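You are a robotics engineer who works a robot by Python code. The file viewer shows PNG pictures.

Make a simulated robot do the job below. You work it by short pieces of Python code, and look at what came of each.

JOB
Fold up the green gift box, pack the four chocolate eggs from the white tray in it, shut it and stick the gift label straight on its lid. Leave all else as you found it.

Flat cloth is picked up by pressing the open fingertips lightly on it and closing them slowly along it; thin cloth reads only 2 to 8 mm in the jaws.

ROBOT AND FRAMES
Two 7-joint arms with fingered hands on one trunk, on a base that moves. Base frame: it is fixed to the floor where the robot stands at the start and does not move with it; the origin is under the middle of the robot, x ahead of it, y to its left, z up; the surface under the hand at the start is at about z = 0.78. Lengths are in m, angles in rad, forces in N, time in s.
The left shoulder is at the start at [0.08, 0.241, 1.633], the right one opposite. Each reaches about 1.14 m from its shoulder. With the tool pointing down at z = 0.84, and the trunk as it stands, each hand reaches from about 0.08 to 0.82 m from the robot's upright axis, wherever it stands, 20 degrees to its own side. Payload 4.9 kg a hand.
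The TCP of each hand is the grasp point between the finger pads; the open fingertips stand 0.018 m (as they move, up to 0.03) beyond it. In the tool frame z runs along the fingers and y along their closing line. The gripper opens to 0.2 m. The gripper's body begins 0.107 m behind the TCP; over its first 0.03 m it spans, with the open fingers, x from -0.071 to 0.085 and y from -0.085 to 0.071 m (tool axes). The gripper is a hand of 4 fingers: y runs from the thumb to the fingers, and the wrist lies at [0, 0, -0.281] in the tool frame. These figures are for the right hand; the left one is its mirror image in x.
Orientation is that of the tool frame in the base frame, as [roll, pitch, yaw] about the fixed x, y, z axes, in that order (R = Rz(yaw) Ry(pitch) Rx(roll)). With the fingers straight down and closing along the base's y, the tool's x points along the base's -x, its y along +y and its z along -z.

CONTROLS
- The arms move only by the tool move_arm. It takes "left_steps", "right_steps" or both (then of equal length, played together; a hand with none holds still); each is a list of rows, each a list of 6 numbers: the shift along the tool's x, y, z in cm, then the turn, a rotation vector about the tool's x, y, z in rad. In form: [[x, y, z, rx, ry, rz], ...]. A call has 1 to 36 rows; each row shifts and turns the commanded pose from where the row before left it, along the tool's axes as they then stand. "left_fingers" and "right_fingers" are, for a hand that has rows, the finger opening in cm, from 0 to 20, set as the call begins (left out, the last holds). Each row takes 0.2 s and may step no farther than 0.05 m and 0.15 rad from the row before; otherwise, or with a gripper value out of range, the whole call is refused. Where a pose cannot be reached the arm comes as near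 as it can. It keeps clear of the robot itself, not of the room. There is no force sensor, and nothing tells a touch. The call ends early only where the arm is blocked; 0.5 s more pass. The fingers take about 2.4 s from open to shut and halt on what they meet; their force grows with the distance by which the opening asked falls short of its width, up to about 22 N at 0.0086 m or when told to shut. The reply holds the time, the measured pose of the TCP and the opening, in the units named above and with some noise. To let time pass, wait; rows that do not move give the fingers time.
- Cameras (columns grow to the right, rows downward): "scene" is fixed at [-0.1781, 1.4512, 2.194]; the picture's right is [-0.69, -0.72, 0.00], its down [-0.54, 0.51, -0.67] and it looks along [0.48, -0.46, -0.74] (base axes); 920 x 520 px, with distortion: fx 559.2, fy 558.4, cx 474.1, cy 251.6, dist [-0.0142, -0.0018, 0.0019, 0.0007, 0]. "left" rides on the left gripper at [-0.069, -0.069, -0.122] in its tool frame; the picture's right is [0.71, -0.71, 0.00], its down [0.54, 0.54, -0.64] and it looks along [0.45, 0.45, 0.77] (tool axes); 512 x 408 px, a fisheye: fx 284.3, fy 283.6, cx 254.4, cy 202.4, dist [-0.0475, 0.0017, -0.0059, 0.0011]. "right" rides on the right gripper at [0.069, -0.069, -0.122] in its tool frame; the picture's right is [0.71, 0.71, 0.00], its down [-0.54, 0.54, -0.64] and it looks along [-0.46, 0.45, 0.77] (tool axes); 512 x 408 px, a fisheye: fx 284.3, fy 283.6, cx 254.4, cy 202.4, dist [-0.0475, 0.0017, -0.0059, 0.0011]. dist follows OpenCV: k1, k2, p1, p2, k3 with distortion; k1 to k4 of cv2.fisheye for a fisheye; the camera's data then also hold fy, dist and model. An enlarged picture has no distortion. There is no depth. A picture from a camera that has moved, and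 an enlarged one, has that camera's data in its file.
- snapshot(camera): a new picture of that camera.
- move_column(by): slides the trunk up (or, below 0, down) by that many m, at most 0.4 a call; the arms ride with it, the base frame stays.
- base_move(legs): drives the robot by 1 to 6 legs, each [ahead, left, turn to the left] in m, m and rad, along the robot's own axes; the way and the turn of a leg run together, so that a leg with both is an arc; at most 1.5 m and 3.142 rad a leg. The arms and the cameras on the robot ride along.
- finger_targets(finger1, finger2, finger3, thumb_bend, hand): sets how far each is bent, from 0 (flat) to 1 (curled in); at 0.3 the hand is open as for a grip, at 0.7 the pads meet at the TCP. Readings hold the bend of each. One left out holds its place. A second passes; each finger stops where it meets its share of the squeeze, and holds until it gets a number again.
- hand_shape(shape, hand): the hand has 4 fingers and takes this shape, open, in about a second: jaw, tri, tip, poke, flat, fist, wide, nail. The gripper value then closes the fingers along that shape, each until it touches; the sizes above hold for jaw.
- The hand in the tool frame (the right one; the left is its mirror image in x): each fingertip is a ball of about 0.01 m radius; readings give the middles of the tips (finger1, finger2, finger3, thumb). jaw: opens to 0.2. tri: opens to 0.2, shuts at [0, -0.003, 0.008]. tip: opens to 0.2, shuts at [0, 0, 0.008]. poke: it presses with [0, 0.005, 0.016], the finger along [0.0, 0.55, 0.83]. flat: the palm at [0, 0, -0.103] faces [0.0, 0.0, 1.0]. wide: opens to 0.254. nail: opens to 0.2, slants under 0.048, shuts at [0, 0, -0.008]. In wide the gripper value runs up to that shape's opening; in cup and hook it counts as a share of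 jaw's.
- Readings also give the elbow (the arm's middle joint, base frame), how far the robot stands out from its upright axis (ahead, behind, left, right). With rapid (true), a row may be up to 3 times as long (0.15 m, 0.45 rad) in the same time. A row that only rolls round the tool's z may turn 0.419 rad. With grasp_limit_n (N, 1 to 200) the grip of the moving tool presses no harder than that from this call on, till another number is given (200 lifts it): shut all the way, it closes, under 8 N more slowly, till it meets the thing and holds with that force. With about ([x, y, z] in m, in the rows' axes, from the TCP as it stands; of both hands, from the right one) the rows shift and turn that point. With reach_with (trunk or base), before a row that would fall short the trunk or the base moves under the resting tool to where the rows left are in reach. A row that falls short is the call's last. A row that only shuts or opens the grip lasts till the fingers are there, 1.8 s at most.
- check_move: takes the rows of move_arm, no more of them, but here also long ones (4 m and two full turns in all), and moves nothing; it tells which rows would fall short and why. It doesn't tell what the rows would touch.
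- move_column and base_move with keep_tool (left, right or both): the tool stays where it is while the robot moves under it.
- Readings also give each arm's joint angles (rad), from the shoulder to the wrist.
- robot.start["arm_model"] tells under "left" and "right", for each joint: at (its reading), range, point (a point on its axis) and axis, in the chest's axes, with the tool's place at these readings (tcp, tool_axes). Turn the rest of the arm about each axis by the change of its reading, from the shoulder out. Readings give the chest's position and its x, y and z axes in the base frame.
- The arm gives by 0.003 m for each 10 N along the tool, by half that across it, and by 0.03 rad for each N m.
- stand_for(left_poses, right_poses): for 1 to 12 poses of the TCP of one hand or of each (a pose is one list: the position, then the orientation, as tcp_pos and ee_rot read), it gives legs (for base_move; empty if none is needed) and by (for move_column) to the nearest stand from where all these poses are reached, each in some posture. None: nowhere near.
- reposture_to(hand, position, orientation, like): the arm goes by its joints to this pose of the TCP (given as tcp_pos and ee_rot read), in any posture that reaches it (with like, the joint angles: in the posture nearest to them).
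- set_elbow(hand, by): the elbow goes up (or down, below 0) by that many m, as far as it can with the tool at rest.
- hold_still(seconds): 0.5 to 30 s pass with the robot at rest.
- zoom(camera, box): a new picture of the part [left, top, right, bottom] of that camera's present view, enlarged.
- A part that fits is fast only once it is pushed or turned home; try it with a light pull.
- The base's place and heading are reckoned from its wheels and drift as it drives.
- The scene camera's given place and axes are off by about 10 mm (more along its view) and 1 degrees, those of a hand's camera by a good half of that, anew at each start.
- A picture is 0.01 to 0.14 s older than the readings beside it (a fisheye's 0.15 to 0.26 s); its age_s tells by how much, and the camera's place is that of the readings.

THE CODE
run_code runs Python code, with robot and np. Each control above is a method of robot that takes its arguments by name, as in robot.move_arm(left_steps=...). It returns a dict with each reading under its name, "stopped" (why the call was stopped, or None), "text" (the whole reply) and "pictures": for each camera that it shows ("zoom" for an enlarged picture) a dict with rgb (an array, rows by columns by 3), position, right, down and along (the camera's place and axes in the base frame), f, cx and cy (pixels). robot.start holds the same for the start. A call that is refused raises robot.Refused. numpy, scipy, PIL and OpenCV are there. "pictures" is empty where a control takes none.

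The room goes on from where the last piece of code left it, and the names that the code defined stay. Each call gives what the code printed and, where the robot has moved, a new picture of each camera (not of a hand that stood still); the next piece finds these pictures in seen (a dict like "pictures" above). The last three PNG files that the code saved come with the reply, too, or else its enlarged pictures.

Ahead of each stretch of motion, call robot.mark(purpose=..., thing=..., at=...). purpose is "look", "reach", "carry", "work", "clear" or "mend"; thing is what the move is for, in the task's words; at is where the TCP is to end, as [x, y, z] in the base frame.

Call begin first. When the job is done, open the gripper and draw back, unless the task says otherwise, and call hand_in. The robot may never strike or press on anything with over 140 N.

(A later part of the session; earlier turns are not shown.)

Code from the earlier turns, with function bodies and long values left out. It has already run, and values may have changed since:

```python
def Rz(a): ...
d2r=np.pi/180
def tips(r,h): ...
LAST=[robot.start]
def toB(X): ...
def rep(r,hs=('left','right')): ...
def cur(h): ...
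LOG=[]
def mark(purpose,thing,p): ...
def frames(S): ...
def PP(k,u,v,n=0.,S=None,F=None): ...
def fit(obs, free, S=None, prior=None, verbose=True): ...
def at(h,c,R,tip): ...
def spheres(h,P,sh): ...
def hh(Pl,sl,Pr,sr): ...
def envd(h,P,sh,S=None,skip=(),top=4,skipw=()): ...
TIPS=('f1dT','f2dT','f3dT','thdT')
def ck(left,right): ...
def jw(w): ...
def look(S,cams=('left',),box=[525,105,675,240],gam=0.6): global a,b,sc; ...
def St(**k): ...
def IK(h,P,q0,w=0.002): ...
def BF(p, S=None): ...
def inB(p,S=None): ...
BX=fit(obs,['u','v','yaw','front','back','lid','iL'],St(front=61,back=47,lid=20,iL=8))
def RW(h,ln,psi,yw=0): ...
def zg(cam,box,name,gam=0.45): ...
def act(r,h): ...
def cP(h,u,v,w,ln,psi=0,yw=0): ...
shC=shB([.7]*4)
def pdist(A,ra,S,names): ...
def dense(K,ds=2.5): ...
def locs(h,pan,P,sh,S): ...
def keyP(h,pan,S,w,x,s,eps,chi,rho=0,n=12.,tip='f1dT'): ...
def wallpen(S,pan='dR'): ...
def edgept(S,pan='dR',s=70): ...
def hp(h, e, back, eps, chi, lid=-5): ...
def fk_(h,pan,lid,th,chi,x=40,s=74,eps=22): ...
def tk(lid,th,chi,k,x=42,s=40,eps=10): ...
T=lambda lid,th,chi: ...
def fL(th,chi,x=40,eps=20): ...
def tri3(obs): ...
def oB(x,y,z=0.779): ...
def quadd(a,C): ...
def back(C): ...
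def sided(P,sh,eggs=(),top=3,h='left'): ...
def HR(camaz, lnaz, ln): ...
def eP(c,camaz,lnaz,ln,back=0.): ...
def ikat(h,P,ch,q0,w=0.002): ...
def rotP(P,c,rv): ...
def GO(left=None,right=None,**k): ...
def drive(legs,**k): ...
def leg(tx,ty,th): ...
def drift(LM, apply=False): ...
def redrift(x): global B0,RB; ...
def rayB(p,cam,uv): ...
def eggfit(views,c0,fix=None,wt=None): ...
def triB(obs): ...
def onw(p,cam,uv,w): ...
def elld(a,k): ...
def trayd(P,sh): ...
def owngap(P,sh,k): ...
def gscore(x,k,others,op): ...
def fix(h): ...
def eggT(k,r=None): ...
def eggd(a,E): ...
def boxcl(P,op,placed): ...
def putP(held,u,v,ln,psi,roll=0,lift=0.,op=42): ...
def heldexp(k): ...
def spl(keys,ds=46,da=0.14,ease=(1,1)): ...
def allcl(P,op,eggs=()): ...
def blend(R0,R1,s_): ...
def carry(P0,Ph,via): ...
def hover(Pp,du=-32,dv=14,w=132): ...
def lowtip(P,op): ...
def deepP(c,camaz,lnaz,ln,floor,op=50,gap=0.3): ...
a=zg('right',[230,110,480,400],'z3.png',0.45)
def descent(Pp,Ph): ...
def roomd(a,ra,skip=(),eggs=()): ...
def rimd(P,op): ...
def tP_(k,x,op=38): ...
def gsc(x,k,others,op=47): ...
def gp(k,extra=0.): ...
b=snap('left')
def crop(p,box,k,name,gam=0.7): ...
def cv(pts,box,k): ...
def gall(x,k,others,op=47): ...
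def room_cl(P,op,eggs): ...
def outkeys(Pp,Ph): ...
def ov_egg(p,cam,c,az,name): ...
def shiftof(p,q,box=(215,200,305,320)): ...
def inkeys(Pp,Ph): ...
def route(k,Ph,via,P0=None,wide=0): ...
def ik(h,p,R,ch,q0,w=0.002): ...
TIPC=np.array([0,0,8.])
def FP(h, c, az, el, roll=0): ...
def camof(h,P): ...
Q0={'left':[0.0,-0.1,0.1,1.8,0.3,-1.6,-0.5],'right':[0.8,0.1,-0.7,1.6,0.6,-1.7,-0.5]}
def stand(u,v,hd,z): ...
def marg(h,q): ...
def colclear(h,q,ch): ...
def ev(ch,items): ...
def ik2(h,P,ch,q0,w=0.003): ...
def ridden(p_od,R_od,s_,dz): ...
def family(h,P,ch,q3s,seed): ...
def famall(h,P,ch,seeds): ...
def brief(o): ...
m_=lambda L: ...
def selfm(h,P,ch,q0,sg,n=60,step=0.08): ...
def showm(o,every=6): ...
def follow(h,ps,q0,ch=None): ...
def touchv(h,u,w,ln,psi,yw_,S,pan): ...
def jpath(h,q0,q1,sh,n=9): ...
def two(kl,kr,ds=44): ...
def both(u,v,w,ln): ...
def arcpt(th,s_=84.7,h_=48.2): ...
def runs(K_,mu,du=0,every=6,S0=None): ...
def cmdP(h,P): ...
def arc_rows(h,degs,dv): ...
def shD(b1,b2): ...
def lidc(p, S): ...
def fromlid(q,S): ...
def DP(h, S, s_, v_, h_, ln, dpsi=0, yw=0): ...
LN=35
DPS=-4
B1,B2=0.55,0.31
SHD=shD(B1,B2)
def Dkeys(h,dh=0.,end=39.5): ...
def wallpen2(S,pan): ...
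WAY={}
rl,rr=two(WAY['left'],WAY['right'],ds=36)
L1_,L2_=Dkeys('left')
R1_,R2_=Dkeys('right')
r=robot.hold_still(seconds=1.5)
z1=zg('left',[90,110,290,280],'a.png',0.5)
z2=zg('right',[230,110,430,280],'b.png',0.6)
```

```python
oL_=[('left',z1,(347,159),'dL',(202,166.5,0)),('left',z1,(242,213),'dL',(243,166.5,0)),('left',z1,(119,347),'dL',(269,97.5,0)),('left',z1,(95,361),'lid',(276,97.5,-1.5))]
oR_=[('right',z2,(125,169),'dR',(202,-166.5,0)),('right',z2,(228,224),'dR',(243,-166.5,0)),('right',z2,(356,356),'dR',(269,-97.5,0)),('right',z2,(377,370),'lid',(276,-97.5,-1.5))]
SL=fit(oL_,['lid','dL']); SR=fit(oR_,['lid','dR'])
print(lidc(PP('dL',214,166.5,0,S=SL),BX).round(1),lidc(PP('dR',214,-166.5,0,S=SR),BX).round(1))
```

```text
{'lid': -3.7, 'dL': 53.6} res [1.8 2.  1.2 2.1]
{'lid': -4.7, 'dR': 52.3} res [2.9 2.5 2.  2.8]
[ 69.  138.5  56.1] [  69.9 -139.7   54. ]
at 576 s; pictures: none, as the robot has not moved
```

```python
S0=St(lid=-4); KK=((176,52.5),(165,55),(154,56.5),(143,60.5),(132,64),(122,65.3),(113,65.5),(107,65.5),(103.5,65.5))
rl=[DP('left',S0,70,v_,h_,LN,DPS) for v_,h_ in KK]; rr=[DP('right',S0,69,v_,h_,LN,DPS) for v_,h_ in KK]
mark('work','side flaps of the green gift box',rl[-1][0])
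r=GO(left=rl,right=rr); S=St(dL=94,dR=94,lid=-4); look(S,('left','right'),box=[545,85,675,225])
for h in ('left','right'): print(h,[lidc(t,BX).round(1).tolist() for t in toB(tips(r,h))*1000])
```

```text
t 578.0 stopped None base [0.0841, 0.0052, -0.029] chest z 1.5623
  left tcpB [-11.1  92.2 166.2] err [ 2.2  1.1 -2.4] [-0.  2.  2.] w 0.0333 fingers [0.55, 0.31, 0.69, 0.7]
    tipsB [[-45.3, 64.2, 184.8], [59.7, 13.8, 186.0], [-4.6, 92.5, 152.1], [-19.1, 95.3, 159.4]] q [0.679, 0.236, -0.771, 1.592, 0.826, -1.768, -0.363]
  right tcpB [ -43.8 -109.5  167.9] err [0.6 1.7 0.3] [ 1.  2. -3.] w 0.033 fingers [0.55, 0.31, 0.68, 0.7]
    tipsB [[-68.7, -73.4, 186.7], [47.9, -55.7, 187.8], [-36.9, -111.0, 155.1], [-51.0, -110.1, 161.3]] q [0.656, 0.419, -0.89, 1.421, 0.97, -1.77, -0.492]
left [[92.1, 70.9, 94.8], [110.4, 37.0, -15.1], [65.3, 105.0, 54.3], [70.3, 105.6, 69.9]]
right [[93.7, -68.7, 97.4], [112.0, -33.6, -13.7], [68.1, -101.0, 55.9], [72.0, -102.2, 70.7]]
at 578 s; pictures: scene, right, left, o1.png, o3.png, o2.png
```

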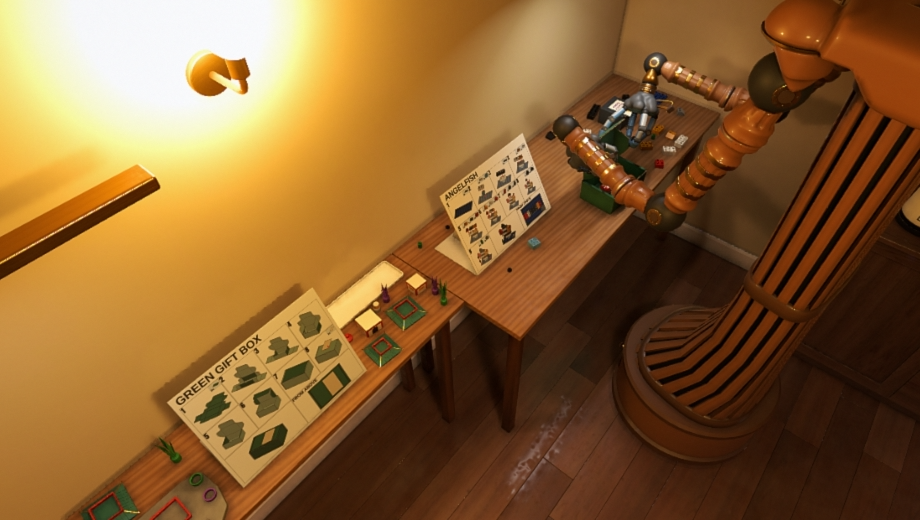

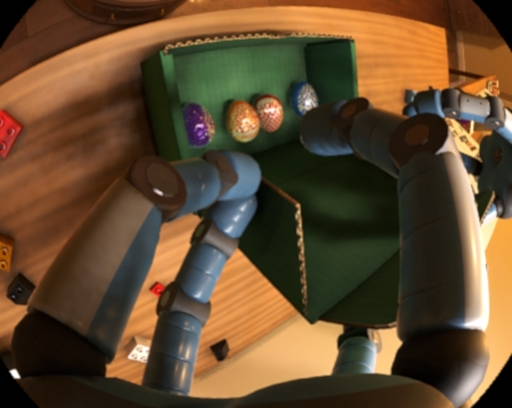

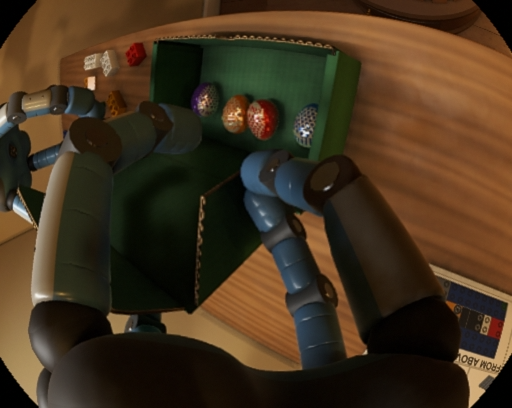

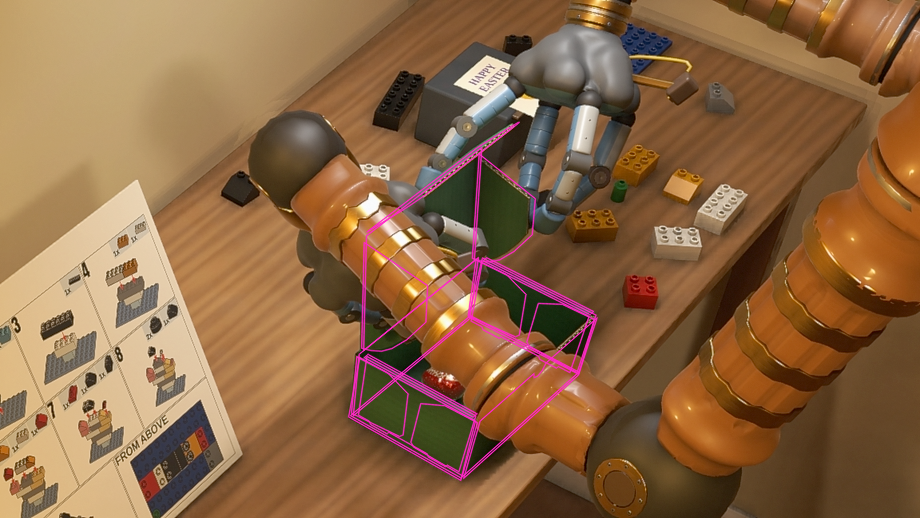

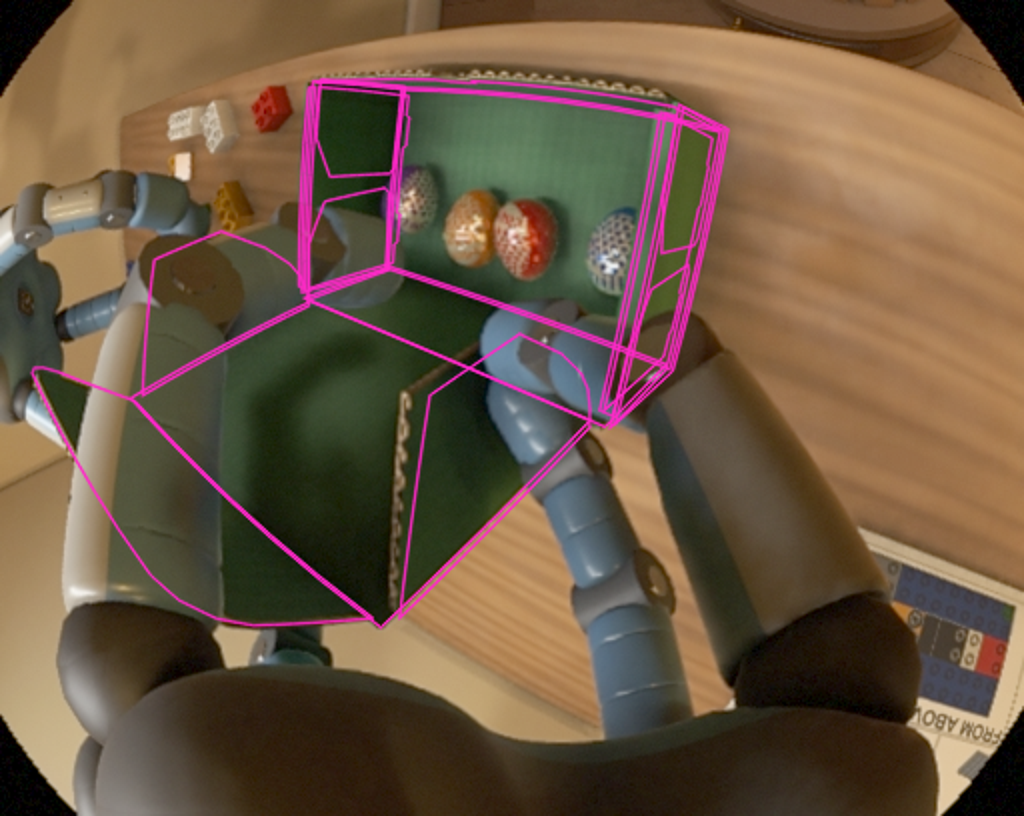

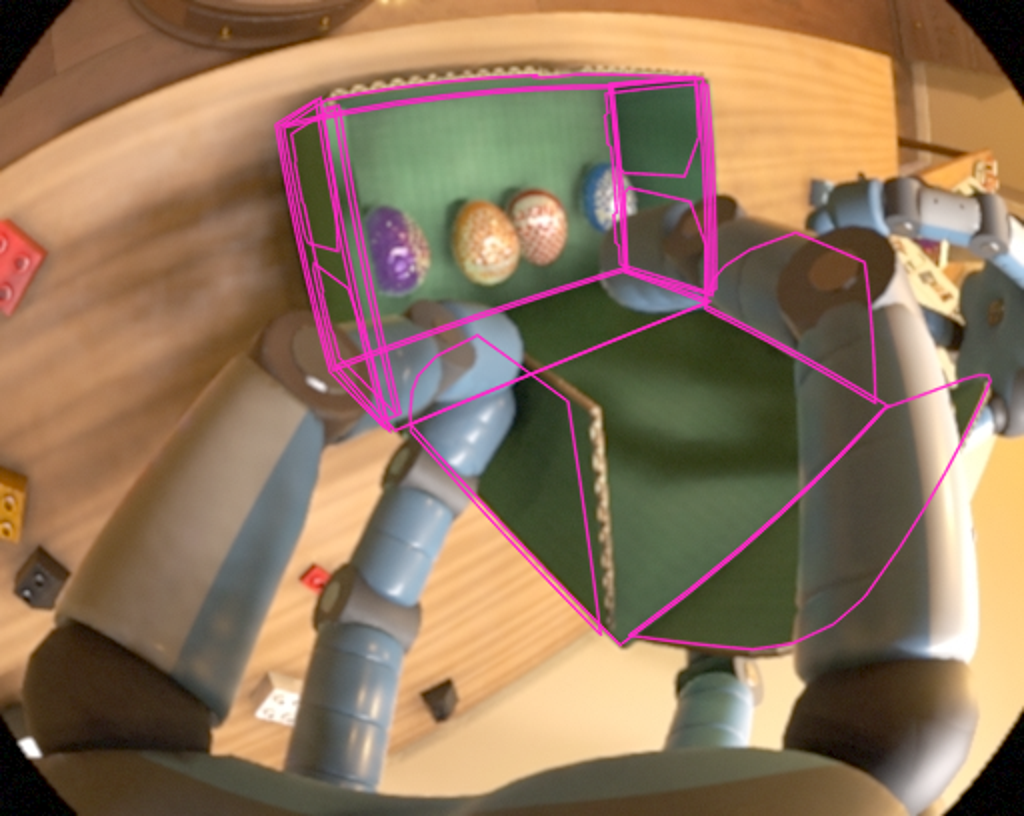

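```python
print(fit([('left',b,(202.5,196.5),'dL',(243,166.5,0))],['dL'],St(lid=-4,dL=94))['dL'],fit([('right',a,(297.5,204),'dR',(243,-166.5,0))],['dR'],St(lid=-4,dR=94))['dR'])
def arcD(ls): return [DP('left',St(lid=l_),70,104,65.5,LN,DPS) for l_ in ls],[DP('right',St(lid=l_),69,105,65.5,LN,DPS) for l_ in ls]
rl,rr=arcD([-1.5,2.5,7,12,16.5,20.5,23])
mark('work','lid of the green gift box',arcD([39])[0][0][0])
r=GO(left=rl,right=rr); S=St(dL=97,dR=97,lid=23); look(S,('left','right'),box=[545,85,675,225])
for h in ('left','right'): print(h,[lidc(t,S).round(1).tolist() for t in toB(tips(r,h))*1000])
```

```text
{'dL': 99.3} res [1.8]
{'dR': 98.9} res [4.1]
99.26630165014797 98.94782087781984
t 580.0 stopped None base [0.0842, 0.0052, -0.029] chest z 1.5623
  left tcpB [-46.2  98.2 133. ] err [ 1.5  1.4 -2.3] [2. 5. 2.] w 0.0338 fingers [0.55, 0.31, 0.68, 0.7]
    tipsB [[-85.5, 71.0, 136.2], [7.9, 21.4, 187.7], [-33.1, 97.5, 123.0], [-49.5, 99.8, 120.4]] q [0.853, -0.19, -0.707, 1.864, 0.499, -1.522, -0.894]
  right tcpB [ -79.1 -106.6  135.1] err [-0.5  0.8  0.8] [-2. -2. -5.] w 0.033 fingers [0.55, 0.31, 0.68, 0.7]
    tipsB [[-109.2, -69.7, 138.0], [-5.7, -52.0, 189.0], [-67.3, -108.9, 126.9], [-82.6, -107.8, 126.0]] q [1.002, -0.017, -0.911, 1.738, 0.632, -1.606, -1.002]
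left [[92.0, 71.5, 96.2], [109.4, 36.7, -14.8], [64.4, 105.7, 55.0], [67.2, 105.4, 71.6]]
right [[94.4, -71.1, 97.7], [111.4, -38.0, -13.0], [69.0, -103.6, 56.3], [72.9, -104.7, 71.1]]
at 580 s; pictures: scene, right, left, o1.png, o3.png, o2.png
```

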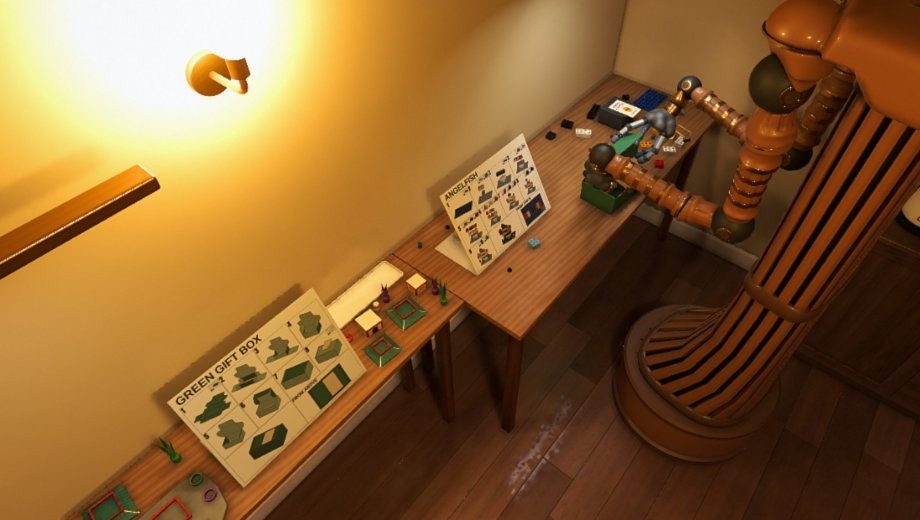

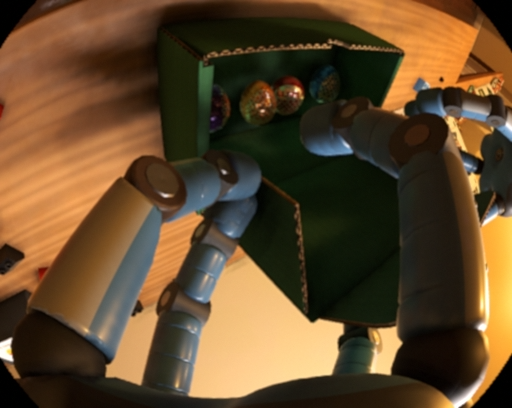

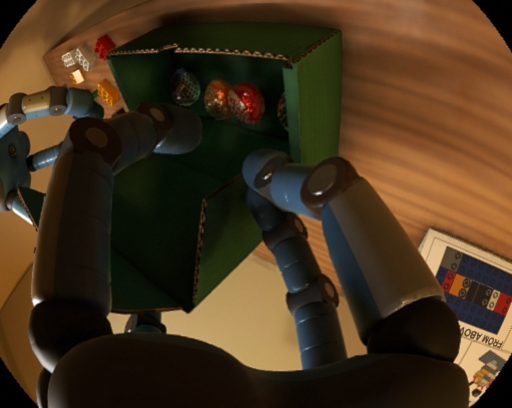

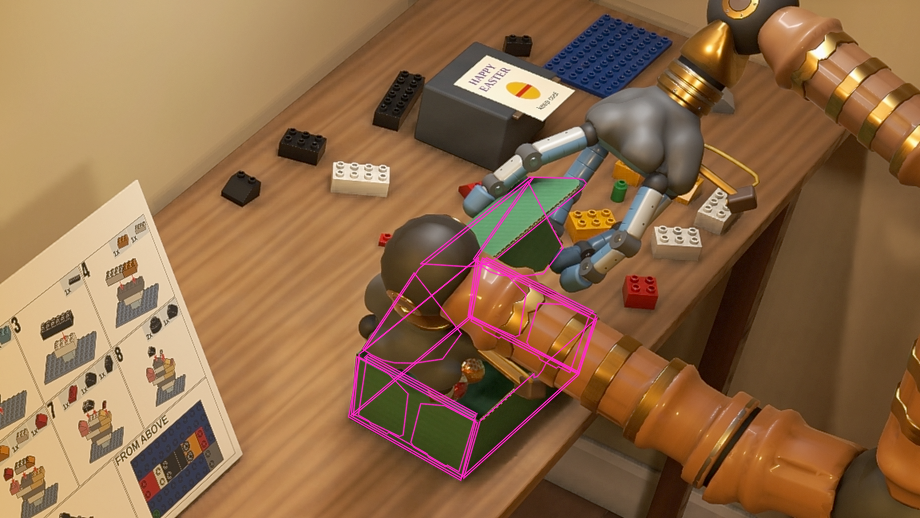

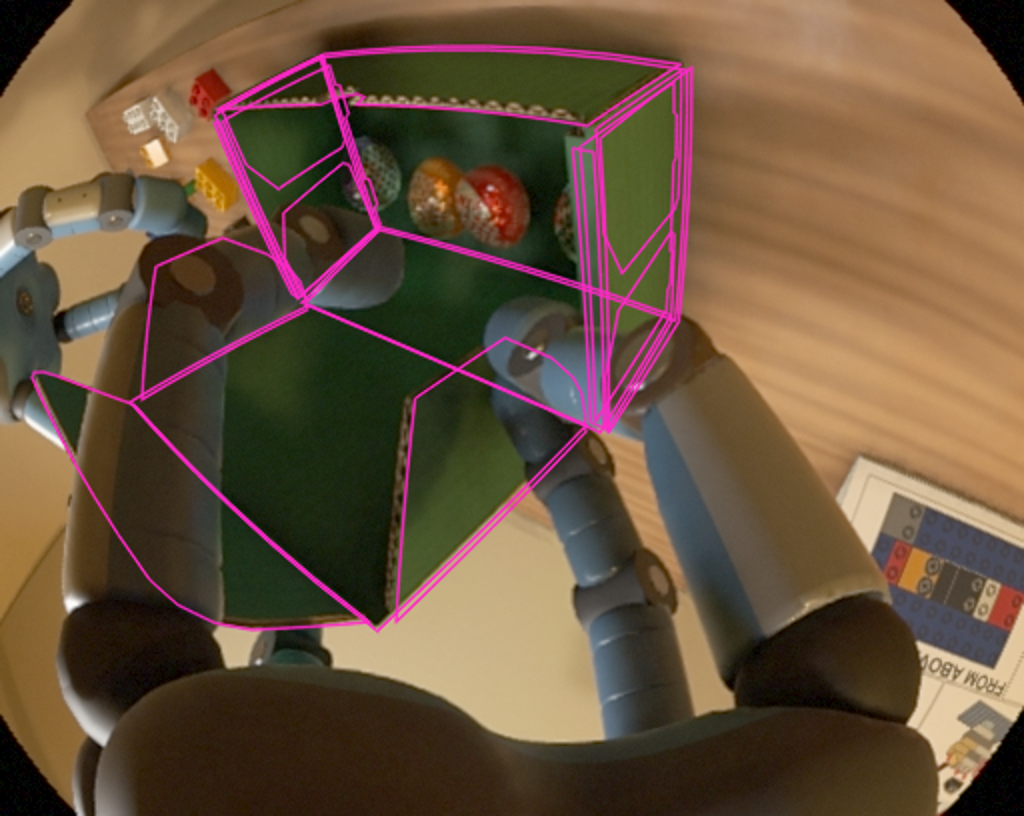

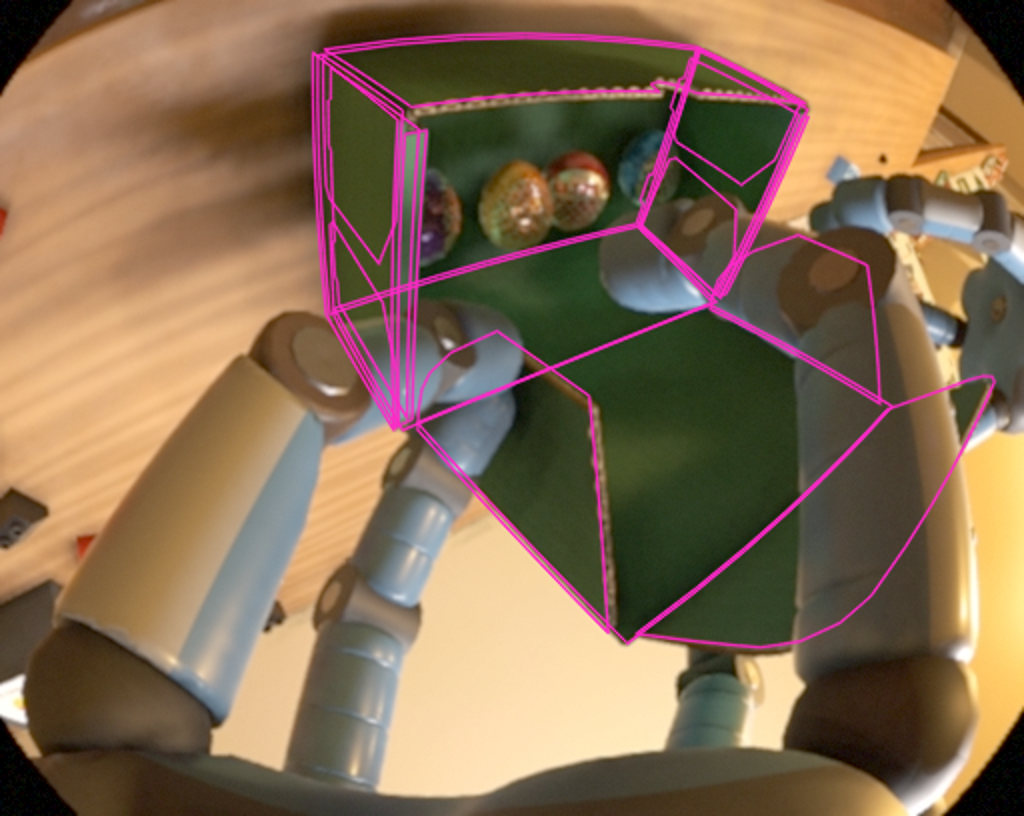

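```python
def Dend(h):
    sg=1 if h=='left' else -1; ds=2.5 if h=='left' else -1.0; v0=104 if h=='left' else 105
    K=[DP(h,St(lid=l_),70+ds+k_,v0,65.5,LN,DPS) for l_,k_ in ((26,0.5),(30,1.5),(34.5,3),(38.5,4.5))]
    P=K[-1]; Rb=Rz(BX['yaw']*d2r)
    K+=[(P[0]+Rb@np.array([du,sg*dv,dw]),P[1]) for du,dv,dw in ((-7,6,-1),(-15,14,-3),(-23,19,-5),(-29,21,-6.5))]
    return K
rl,rr=Dend('left'),Dend('right')
for h,K in (('left',rl),('right',rr)):
    e=act(LAST[0],h)[0]-cur(h)[0]
    for P in K[2:]:
        P=(P[0]+e,P[1]); l_=brentq(lambda l_:min(x[0] for x in envd(h,P,SHD,S=St(lid=l_,dL=90,dR=90),top=30) if x[2] in('lid','tuck') and x[1][:2]=='f2'),25,60) if 'brentq' in globals() else None
        if l_ is None:
            from scipy.optimize import brentq; continue
        S=St(lid=l_,dL=90,dR=90); a_,ra,na=spheres(h,P,SHD); print(h,round(l_,1),lidc(a_[na.index('f2dT')],S).round(0),envd(h,P,SHD,S=S,top=3,skipw=('lid','tuck','dL','dR')))
print(ck(rl,rr))
```

```text
Traceback (most recent call last):
  File "code502", line 11, in <module>
    P=(P[0]+e,P[1]); l_=brentq(lambda l_:min(x[0] for x in envd(h,P,SHD,S=St(lid=l_,dL=90,dR=90),top=30) if x[2] in('lid','tuck') and x[1][:2]=='f2'),25,60) if 'brentq' in globals() else None
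                        ~~~~~~^^^^^^^^^^^^^^^^^^^^^^^^^^^^^^^^^^^^^^^^^^^^^^^^^^^^^^^^^^^^^^^^^^^^^^^^^^^^^^^^^^^^^^^^^^^^^^^^^^^^^^^^^^^^^^^^^^^^^^^^^^^^^^
  File "code502", line 11, in <lambda>
    P=(P[0]+e,P[1]); l_=brentq(lambda l_:min(x[0] for x in envd(h,P,SHD,S=St(lid=l_,dL=90,dR=90),top=30) if x[2] in('lid','tuck') and x[1][:2]=='f2'),25,60) if 'brentq' in globals() else None
                                         ~~~^^^^^^^^^^^^^^^^^^^^^^^^^^^^^^^^^^^^^^^^^^^^^^^^^^^^^^^^^^^^^^^^^^^^^^^^^^^^^^^^^^^^^^^^^^^^^^^^^^^^^^^^^
ValueError: min() iterable argument is empty
at 580 s; pictures: none, as the robot has not moved
```

```python
def lid_under(h,P,sh,pre='f2',**kw):
    a_,ra,na=spheres(h,P,sh); m=np.array([n[:2]==pre for n in na])
    for l_ in np.arange(75,0,-0.5):
        if pdist(a_[m],ra[m],St(lid=l_,**kw),['lid','tuck']).min()<0: return l_
    return 0
for h,K in (('left',rl),('right',rr)):
    e=act(LAST[0],h)[0]-cur(h)[0]
    for P in K[2:]:
        P=(P[0]+e,P[1]); l_=lid_under(h,P,SHD)
        S=St(lid=l_,dL=90,dR=90); a_,ra,na=spheres(h,P,SHD); print(h,round(l_,1),lidc(a_[na.index('f2dT')],S).round(0),envd(h,P,SHD,S=S,top=3,skipw=('lid','tuck','dL','dR')))
print(ck(rl,rr))
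```

```text
left 34.0 [115.  38. -13.] [(13.8, 'thd', 'sL'), (14.9, 'thd', 'oL'), (16.3, 'thdT', 'iL')]
left 38.0 [117.  38. -12.] [(7.7, 'thd', 'sL'), (8.8, 'thd', 'oL'), (10.5, 'thdT', 'iL')]
left 41.0 [119.  44. -12.] [(8.2, 'thdT', 'sL'), (9.4, 'thdT', 'oL'), (11.1, 'thdT', 'iL')]
left 44.5 [122.  52. -12.] [(9.5, 'thdT', 'sL'), (10.0, 'thdT', 'oL'), (13.9, 'thdT', 'iL')]
left 47.5 [125.  57. -11.] [(11.4, 'thdT', 'oL'), (11.4, 'thdT', 'sL'), (16.3, 'thdT', 'eFL')]
left 50.0 [128.  59. -11.] [(11.8, 'thdT', 'oL'), (12.1, 'thdT', 'sL'), (16.6, 'thdT', 'eFL')]
right 34.0 [115. -36. -12.] [(13.5, 'thd', 'sR'), (14.8, 'thd', 'oR'), (16.4, 'thd', 'iR')]
right 38.0 [117. -36. -13.] [(7.5, 'thd', 'sR'), (8.7, 'thd', 'oR'), (10.7, 'thdT', 'iR')]
right 41.0 [119. -42. -12.] [(8.1, 'thdT', 'sR'), (9.4, 'thd', 'oR'), (11.0, 'thdT', 'iR')]
right 44.5 [122. -50. -12.] [(8.9, 'thdT', 'sR'), (9.5, 'thdT', 'oR'), (13.2, 'thdT', 'iR')]
right 47.5 [125. -55. -11.] [(10.6, 'thdT', 'oR'), (10.6, 'thdT', 'sR'), (15.4, 'thdT', 'iR')]
right 50.0 [128. -57. -12.] [(10.9, 'thdT', 'oR'), (11.1, 'thdT', 'sR'), (15.7, 'thdT', 'eFR')]
every row is in reach
at 580 s; pictures: scene
```

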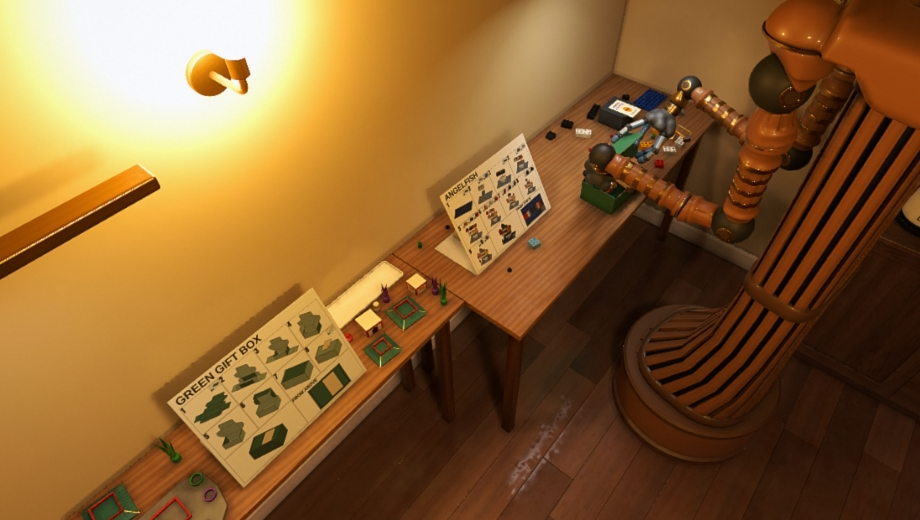

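```python
r=GO(left=rl,right=rr); S=St(dL=90,dR=90,lid=50); look(S,('left','right'),box=[545,85,675,225])
for h in ('left','right'): print(h,[lidc(t,S).round(1).tolist() for t in toB(tips(r,h))*1000])
```

```text
t 583.6 stopped None base [0.0841, 0.0052, -0.029] chest z 1.5622
  left tcpB [-88.5 126.8 108.3] err [ 0.3  2.4 -1. ] [-4.  1.  5.] w 0.0333 fingers [0.55, 0.31, 0.68, 0.7]
    tipsB [[-127.3, 99.4, 102.1], [-52.6, 54.6, 178.2], [-73.2, 125.8, 102.2], [-88.3, 127.8, 95.2]] q [0.241, -0.374, -0.119, 1.936, 0.644, -1.154, -1.119]
  right tcpB [-124.5 -121.8  107.2] err [-0.1 -0.1  0.8] [0. 1. 1.] w 0.033 fingers [0.55, 0.3, 0.68, 0.7]
    tipsB [[-154.3, -85.1, 100.7], [-67.5, -63.0, 178.8], [-111.0, -124.3, 102.5], [-125.5, -123.3, 97.5]] q [1.08, -0.29, -0.67, 1.806, 0.604, -1.522, -1.515]
left [[134.2, 93.3, 100.2], [130.2, 60.3, -10.5], [99.0, 127.6, 65.4], [105.0, 127.2, 81.1]]
right [[132.4, -93.2, 100.4], [128.5, -58.2, -13.1], [98.9, -125.4, 64.9], [105.7, -126.6, 78.6]]
at 584 s; pictures: scene, right, left, o1.png, o3.png, o2.png
```

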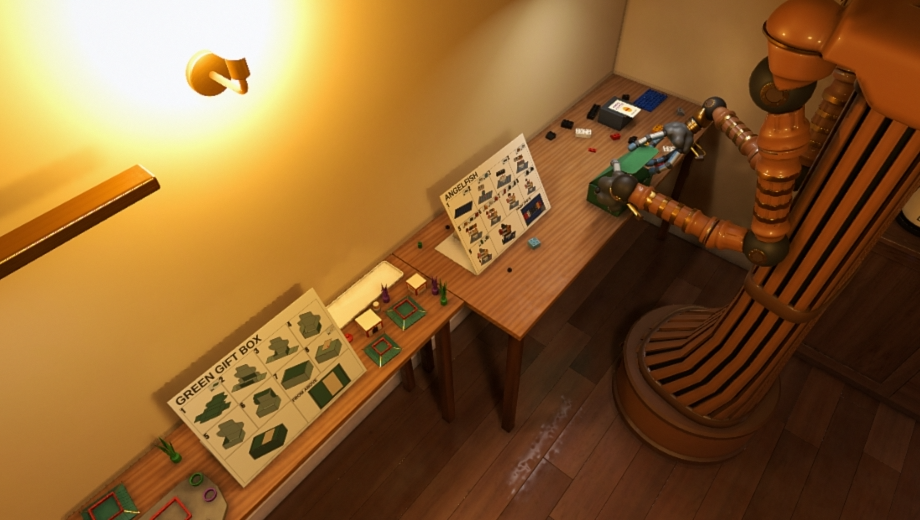

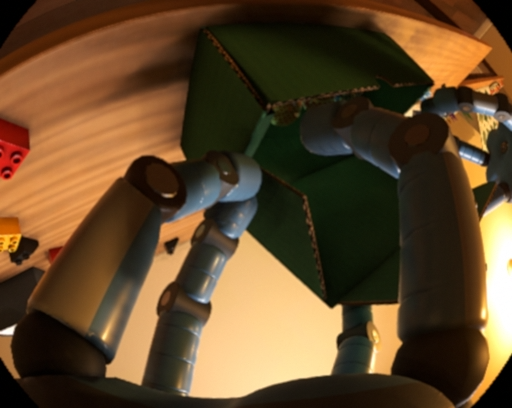

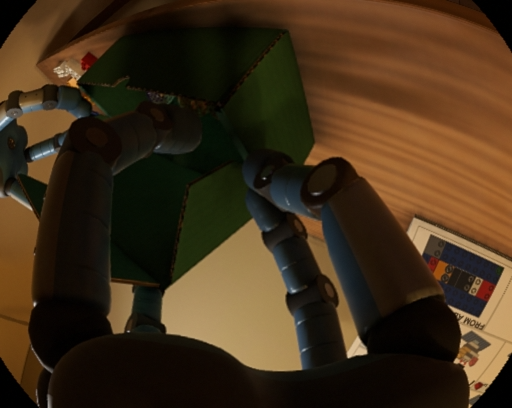

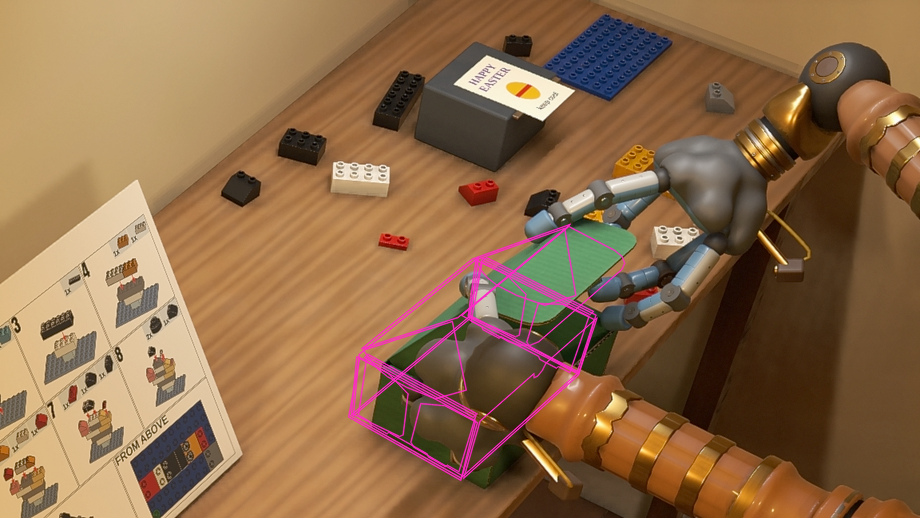

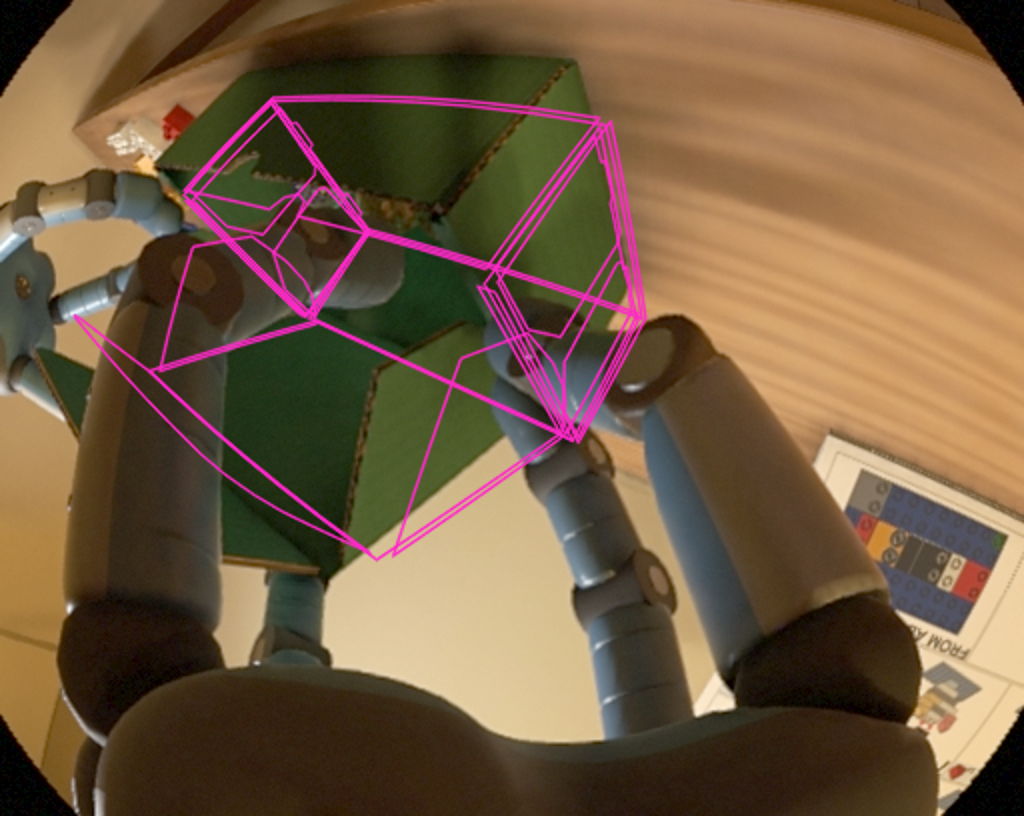

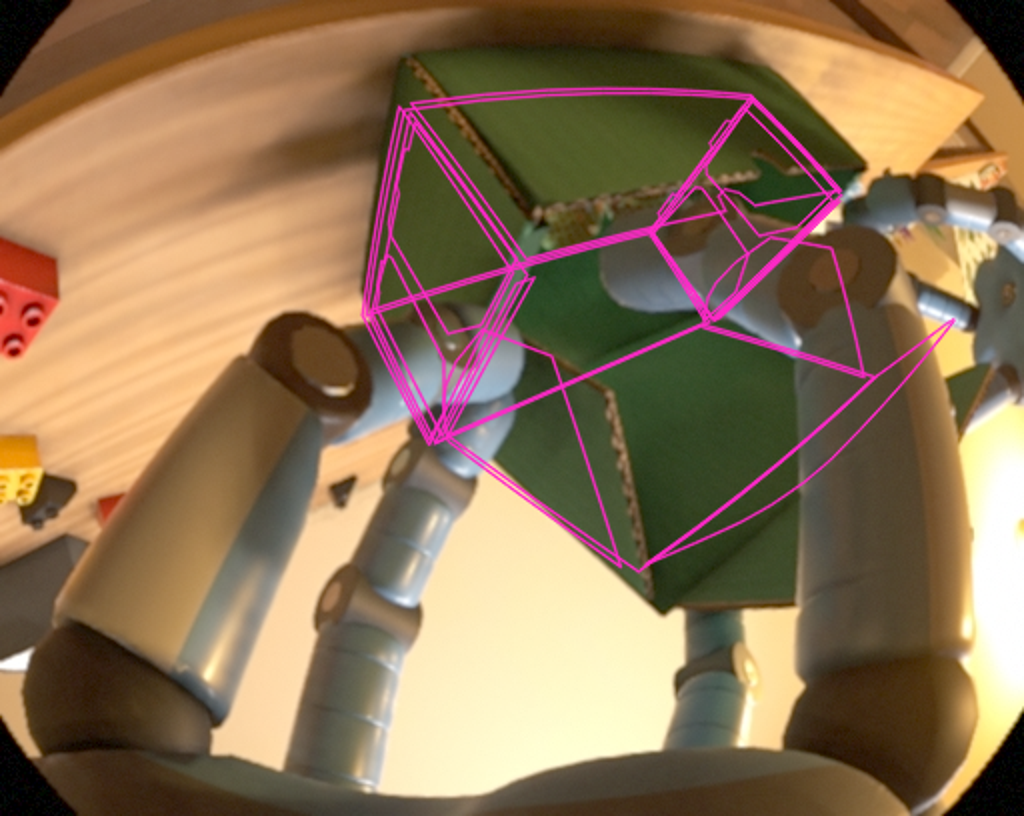

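```python
z1=zg('left',[60,10,340,310],'a.png',0.4); z2=zg('right',[165,10,445,320],'b.png',0.45); z3=zg('scene',[580,135,680,220],'c.png',0.5)
```

```text
at 584 s; pictures: a.png, b.png, c.png
```

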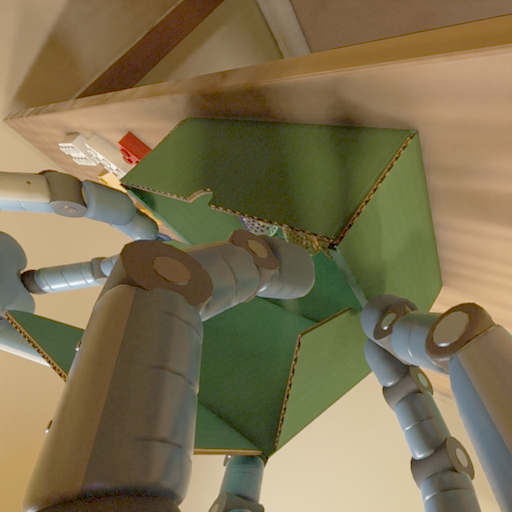

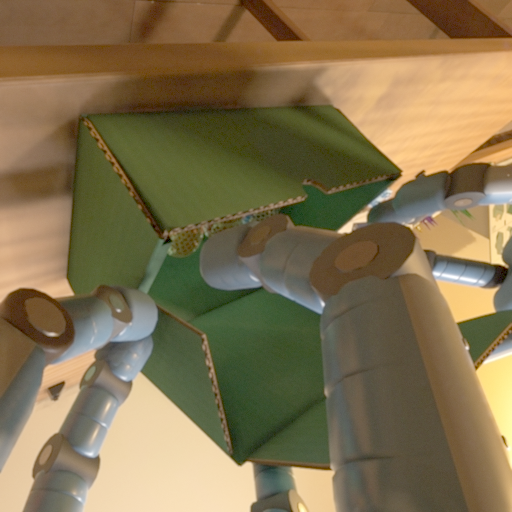

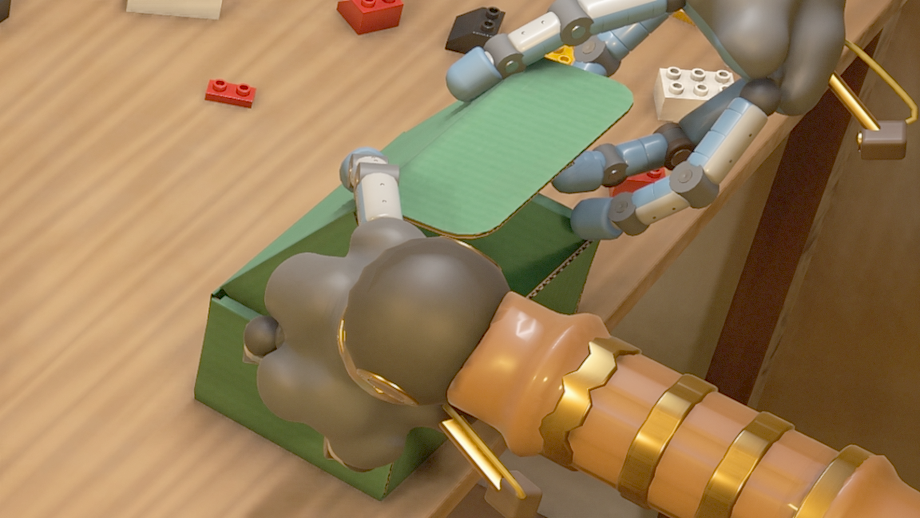

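```python
obs=[('left',z1,(418,131),'oL',(-67.5,108,-1.5)),('left',z1,(443,288),'oL',(67.5,108,-1.5)),('left',z1,(337,248),'oL',(-67.5,186.5,-1.5)),('left',z1,(120,182),'oR',(-67.5,-186.5,-1.5)),('left',z1,(186,119),'oR',(-67.5,-108,-1.5)),
('left',z1,(300,334),'dL',(243,166.5,0)),('left',z1,(276,448),'dL',(269,97.5,0)),('left',z1,(267,460),'lid',(276,97.5,-1.5)),
('right',z2,(80,116),'oR',(-67.5,-108,-1.5)),('right',z2,(67,279),'oR',(67.5,-108,-1.5)),('right',z2,(160,239),'oR',(-67.5,-186.5,-1.5)),('right',z2,(402,174),'oL',(-67.5,186.5,-1.5)),('right',z2,(333,106),'oL',(-67.5,108,-1.5)),
('right',z2,(203,335),'dR',(243,-166.5,0)),('right',z2,(231,452),'dR',(269,-97.5,0)),('right',z2,(241,465),'lid',(276,-97.5,-1.5)),
('scene',z3,(195,397),'oL',(67.5,108,-1.5)),('scene',z3,(381,500),'oL',(-67.5,108,-1.5)),('scene',z3,(632,103),'tuck',(345,-83,-1.5)),('scene',z3,(487,235),'tuck',(345,83,-1.5))]
S=fit(obs,['u','v','yaw','lid','dR','dL','tuck'],St(u=-75,lid=40,dL=90,dR=90))
S2=fit(obs,['u','v','yaw','lid','dR','dL','tuck','back','front'],S)
for h in ('left','right'): print(h,[lidc(t,S).round(1).tolist() for t in toB(tips(LAST[0],h))*1000],envd(h,act(LAST[0],h),SHD,S=S,top=4))
print([onw(z1,'left',uv,0) for uv in ((500,43),(200,92))],[onw(z2,'right',uv,0) for uv in ((10,77),(500,52))])
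```

```text
{'u': -74.8, 'v': -7.7, 'yaw': -8.0, 'lid': 40.8, 'dR': 90.5, 'dL': 91.6, 'tuck': 49.9} res [1.5 1.6 1.6 1.9 1.5 1.  2.6 1.5 2.3 2.4 1.5 1.3 2.5 2.9 2.4 2.2 1.  1.8
 2.4 2.5]
{'u': -74.4, 'v': -7.7, 'yaw': -8.0, 'lid': 38.8, 'dR': 89.4, 'dL': 90.4, 'tuck': 50.4, 'back': 87.0, 'front': 88.5} res [1.7 1.6 1.7 2.3 1.4 0.5 2.6 1.2 2.1 2.3 1.5 1.3 2.2 2.4 2.  1.4 1.1 1.5
 3.3 1.9]
left [[100.8, 98.7, 99.2], [114.9, 64.8, -10.4], [71.5, 132.4, 58.9], [74.9, 132.3, 75.4]] [(-1.1, 'f2d', 'lid'), (0.3, 'f2d', 'tuck'), (11.3, 'f1dT', 'sL'), (11.8, 'f2m', 'dL')]
right [[100.3, -87.7, 100.9], [114.4, -53.7, -12.1], [73.2, -120.5, 60.8], [77.8, -121.6, 75.4]] [(-1.8, 'f2d', 'lid'), (-0.2, 'f2d', 'tuck'), (8.0, 'thdT', 'oR'), (8.0, 'thdT', 'sR')]
[array([-153.2,  152.2,    0. ]), array([-168.2,  -63.3,    0. ])] [array([-174.4, -133.3,    0. ]), array([-133. ,  359.4,    0. ])]
at 584 s; pictures: none, as the robot has not moved
```

```python
BX.update({k:S2[k] for k in ('u','v','yaw','back')}); BX.update(lid=39.3,dL=90,dR=90,tuck=50.)
def theta(S): return S['lid']+S['back']-90
OPT=62; RT_=OPT/2+10
def TK(S,x,psi,v=0.,n=-12.):
    # front pair of the right hand on the tuck's outer face, x from the crease
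    R=RW('right',0,psi); c_=PP('tuck',276+x,v,n,S=S); return (c_-R@np.array([RT_/2,-RT_/2,8.]),R)
S=St(lid=41,tuck=106)
for x,psi in ((42,16),(42,20),(42,24),(38,20),(38,24),(38,28)):
    P=TK(S,x,psi); a_,ra,na=spheres('right',P,jw(OPT)); print(x,psi,[lidc(a_[na.index(n)],S).round(0).tolist() for n in TIPS],envd('right',P,jw(OPT),S=S,top=3))
for yw_ in (-90,90):
  for ln in (0,10):
    for u_ in (122,118):
        P=cP('left',u_,0,16,ln,0,yw_) if ln==0 else at('left',BF((u_,0,16)),RW('left',ln,0)@Rz(-yw_*d2r),TIPC)
        print(yw_,ln,u_,envd('left',P,shC,top=3),hh(P,shC,TK(S,40,22),jw(OPT)),IK('left',P,Q0['left'])[:2],inB(P[0]+98*camof('left',P)).round(0))
```

```text
42 16 [[131.0, 29.0, 44.0], [110.0, 29.0, -10.0], [110.0, -29.0, -10.0], [131.0, -29.0, 44.0]] [(-1.9, 'f2dT', 'lid'), (-0.0, 'f1dT', 'tuck'), (49.8, 'f2m', 'dL')]
42 20 [[131.0, 29.0, 44.0], [114.0, 29.0, -11.0], [114.0, -29.0, -11.0], [131.0, -29.0, 44.0]] [(-0.5, 'f3dT', 'lid'), (-0.0, 'f1dT', 'tuck'), (50.2, 'f2m', 'dL')]
42 24 [[131.0, 29.0, 44.0], [117.0, 29.0, -13.0], [117.0, -29.0, -13.0], [131.0, -29.0, 44.0]] [(-0.0, 'f1dT', 'tuck'), (0.6, 'f3dT', 'lid'), (50.9, 'f2m', 'dL')]
38 20 [[133.0, 29.0, 40.0], [115.0, 29.0, -15.0], [115.0, -29.0, -15.0], [133.0, -29.0, 40.0]] [(0.0, 'f1dT', 'tuck'), (3.3, 'f3dT', 'lid'), (52.4, 'f2m', 'dL')]
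38 24 [[133.0, 29.0, 40.0], [119.0, 29.0, -16.0], [119.0, -29.0, -16.0], [133.0, -29.0, 40.0]] [(0.0, 'f1dT', 'tuck'), (4.4, 'f3dT', 'lid'), (53.0, 'f2d', 'dL')]
38 28 [[133.0, 29.0, 40.0], [122.0, 29.0, -17.0], [122.0, -29.0, -17.0], [133.0, -29.0, 40.0]] [(0.0, 'f1dT', 'tuck'), (5.3, 'f3dT', 'lid'), (53.6, 'f2d', 'dL')]
-90 0 122 [(2.9, 'f1p', 'back'), (2.9, 'f1p', 'lid'), (5.5, 'f1dT', 'table')] (39.1, 'palm', 'f2dT') (array([-0.2 ,  0.49, -0.36,  0.95,  0.17, -1.42, -1.75]), np.float64(0.0)) [122.  98.  24.]
-90 0 118 [(-1.1, 'f1p', 'back'), (-0.5, 'f1p', 'lid'), (5.5, 'f1dT', 'table')] (35.6, 'palm', 'f2dT') (array([-0.19,  0.48, -0.36,  0.97,  0.16, -1.43, -1.74]), np.float64(0.0)) [118.  98.  24.]
-90 10 122 [(0.8, 'f1p', 'back'), (1.0, 'f1p', 'lid'), (4.3, 'thdT', 'table')] (34.4, 'palm', 'f2dT') (array([-0.14,  0.42, -0.3 ,  1.04,  0.28, -1.36, -1.86]), np.float64(0.0)) [122.  98.   7.]
-90 10 118 [(-3.2, 'f1p', 'back'), (-3.0, 'f1p', 'lid'), (4.3, 'thdT', 'table')] (30.6, 'palm', 'f2dT') (array([-0.14,  0.41, -0.3 ,  1.06,  0.27, -1.37, -1.86]), np.float64(0.0)) [118.  98.   7.]
90 0 122 [(2.9, 'f3p', 'lid'), (2.9, 'thp', 'back'), (5.5, 'f1dT', 'table')] (39.1, 'palm', 'f2dT') (array([-0.46,  0.47,  0.14,  0.95, -0.06, -1.43,  1.26]), np.float64(0.0)) [122. -98.  24.]
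90 0 118 [(-1.1, 'f3p', 'back'), (-0.5, 'f3p', 'lid'), (5.5, 'f1dT', 'table')] (35.6, 'palm', 'f3dT') (array([-0.47,  0.46,  0.14,  0.97, -0.06, -1.43,  1.26]), np.float64(0.0)) [118. -98.  24.]
90 10 122 [(0.8, 'f3p', 'back'), (1.0, 'f3p', 'lid'), (4.3, 'f3dT', 'table')] (34.4, 'palm', 'f2dT') (array([-0.43,  0.41,  0.18,  1.05,  0.09, -1.39,  1.15]), np.float64(0.0)) [122. -95.  41.]
90 10 118 [(-3.2, 'f3p', 'back'), (-3.0, 'f3p', 'lid'), (4.3, 'f3dT', 'table')] (30.6, 'palm', 'f2dT') (array([-0.43,  0.4 ,  0.18,  1.06,  0.09, -1.39,  1.16]), np.float64(0.0)) [118. -95.  41.]
at 584 s; pictures: none, as the robot has not moved
```

```python
Rl_,t_=frames(BX)['lid']; Hd=Rl_[:,2]; Vd=Rl_[:,1]; Sd=Rl_[:,0]
REL={}
for h in ('left','right'):
    sg=1 if h=='left' else -1; P=cur(h); REL[h]=[(P[0]-Hd*a_+Vd*sg*b_,P[1]) for a_,b_ in ((6,3),(10,22),(11,48),(11,64 if h=='left' else 72))]
    e=act(LAST[0],h)[0]-cur(h)[0]; print(h,[envd(h,(p+e,R),SHD,top=1)[0] for p,R in REL[h]])
PB_=cP('left',121,0,16,0,0,-90)
kl=[REL['left'][-1],(BF((15,215,135)),blend(REL['left'][-1][1],PB_[1],0.2)),(BF((105,185,120)),blend(REL['left'][-1][1],PB_[1],0.6)),(BF((142,90,80)),blend(REL['left'][-1][1],PB_[1],0.93)),(BF((140,15,36)),PB_[1]),(BF((133,0,25)),PB_[1])]
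PT0=TK(BX,44,2,n=-28)
kr=[REL['right'][-1],(BF((-50,-200,175)),blend(REL['right'][-1][1],PT0[1],0.25)),(BF((-45,-130,232)),blend(REL['right'][-1][1],PT0[1],0.65)),(PT0[0]+[0,-30,14],PT0[1]),PT0]
rl,rr=two(kl,kr,ds=42); print(len(rl),ck(REL['left']+rl,REL['right']+rr))
def shmix(sA,sB,s_): return [[np.array(p)*(1-s_)+np.array(q)*s_ for p,q in zip(F1,F2)] for F1,F2 in zip(sA,sB)]
for i,(a_,b_) in enumerate(zip(rl,rr)):
    f_=lambda h,P,sB:min(envd(h,P,shmix(SHD,sB,s_),top=1)[0] for s_ in {min(1,(i+1)/12),min(1,(i+1)/5)})
    print(inB(a_[0]).round(0),f_('left',a_,shC),inB(b_[0]).round(0),f_('right',b_,jw(OPT)),hh(a_,shC,b_,jw(OPT))[0])
```

```text
left [(6.2, 'f2d', 'lid'), (10.2, 'f2d', 'lid'), (16.2, 'f2dT', 'lid'), (27.0, 'f2dT', 'dL')]
right [(5.9, 'f2d', 'lid'), (9.9, 'f2d', 'lid'), (12.2, 'f2dT', 'lid'), (25.2, 'f2dT', 'dR')]
15 left hand would fall short: row 18 (row 18: the arm would meet the other arm; short by 0.03 m and 0.035 rad; another posture of the arm reaches the last pose; with reach_with the robot looks for a place from which the rows are in reach)
right hand would fall s
[-17. 199. 121.] (29.9, 'f2dT', 'dL') [ -29. -194.  121.] (26.4, 'f2dT', 'dR') 327.3
[ -6. 207. 129.] (37.6, 'f2dT', 'dL') [ -37. -197.  135.] (29.5, 'f2dT', 'dR') 336.1
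[ 12. 214. 135.] (45.0, 'f2dT', 'dL') [ -46. -199.  156.] (35.2, 'f2dT', 'lid') 344.3
[ 32. 215. 134.] (48.3, 'f2dT', 'dL') [ -50. -200.  177.] (43.0, 'f2dT', 'lid') 345.4
[ 55. 211. 132.] (50.9, 'f2dT', 'dL') [ -50. -191.  196.] (44.3, 'f2dT', 'lid') 330.6
[ 77. 203. 128.] (52.8, 'f2dT', 'dL') [ -49. -174.  211.] (43.7, 'f2dT', 'lid') 307.7
[ 96. 193. 123.] (53.4, 'f2dT', 'dL') [ -47. -154.  224.] (32.2, 'f1dT', 'tuck') 281.4
[108. 181. 118.] (48.8, 'f2dT', 'oL') [ -45. -133.  232.] (25.2, 'f1dT', 'tuck') 246.4
[121. 158. 109.] (40.0, 'f2dT', 'back') [ -40. -111.  234.] (25.0, 'f1dT', 'tuck') 200.9
[132. 131.  98.] (37.2, 'f2d', 'back') [-31. -89. 237.] (27.4, 'f1dT', 'tuck') 152.2
[140. 103.  86.] (35.4, 'f1m', 'back') [-23. -68. 238.] (25.0, 'thdT', 'tuck') 108.5
[144.  72.  70.] (33.7, 'f1m', 'back') [-17. -45. 239.] (28.4, 'thdT', 'tuck') 75.0
[143.  36.  50.] (26.4, 'f1p', 'lid') [-18. -22. 238.] (28.8, 'f1dT', 'tuck') 56.9
[139.  12.  34.] (15.6, 'f1dT', 'table') [-20.  -8. 230.] (21.0, 'f1dT', 'tuck') 57.2
[133.  -0.  25.] (6.5, 'f1dT', 'table') [-21.   0. 225.] (16.0, 'f1dT', 'tuck') 54.6
at 584 s; pictures: scene
```

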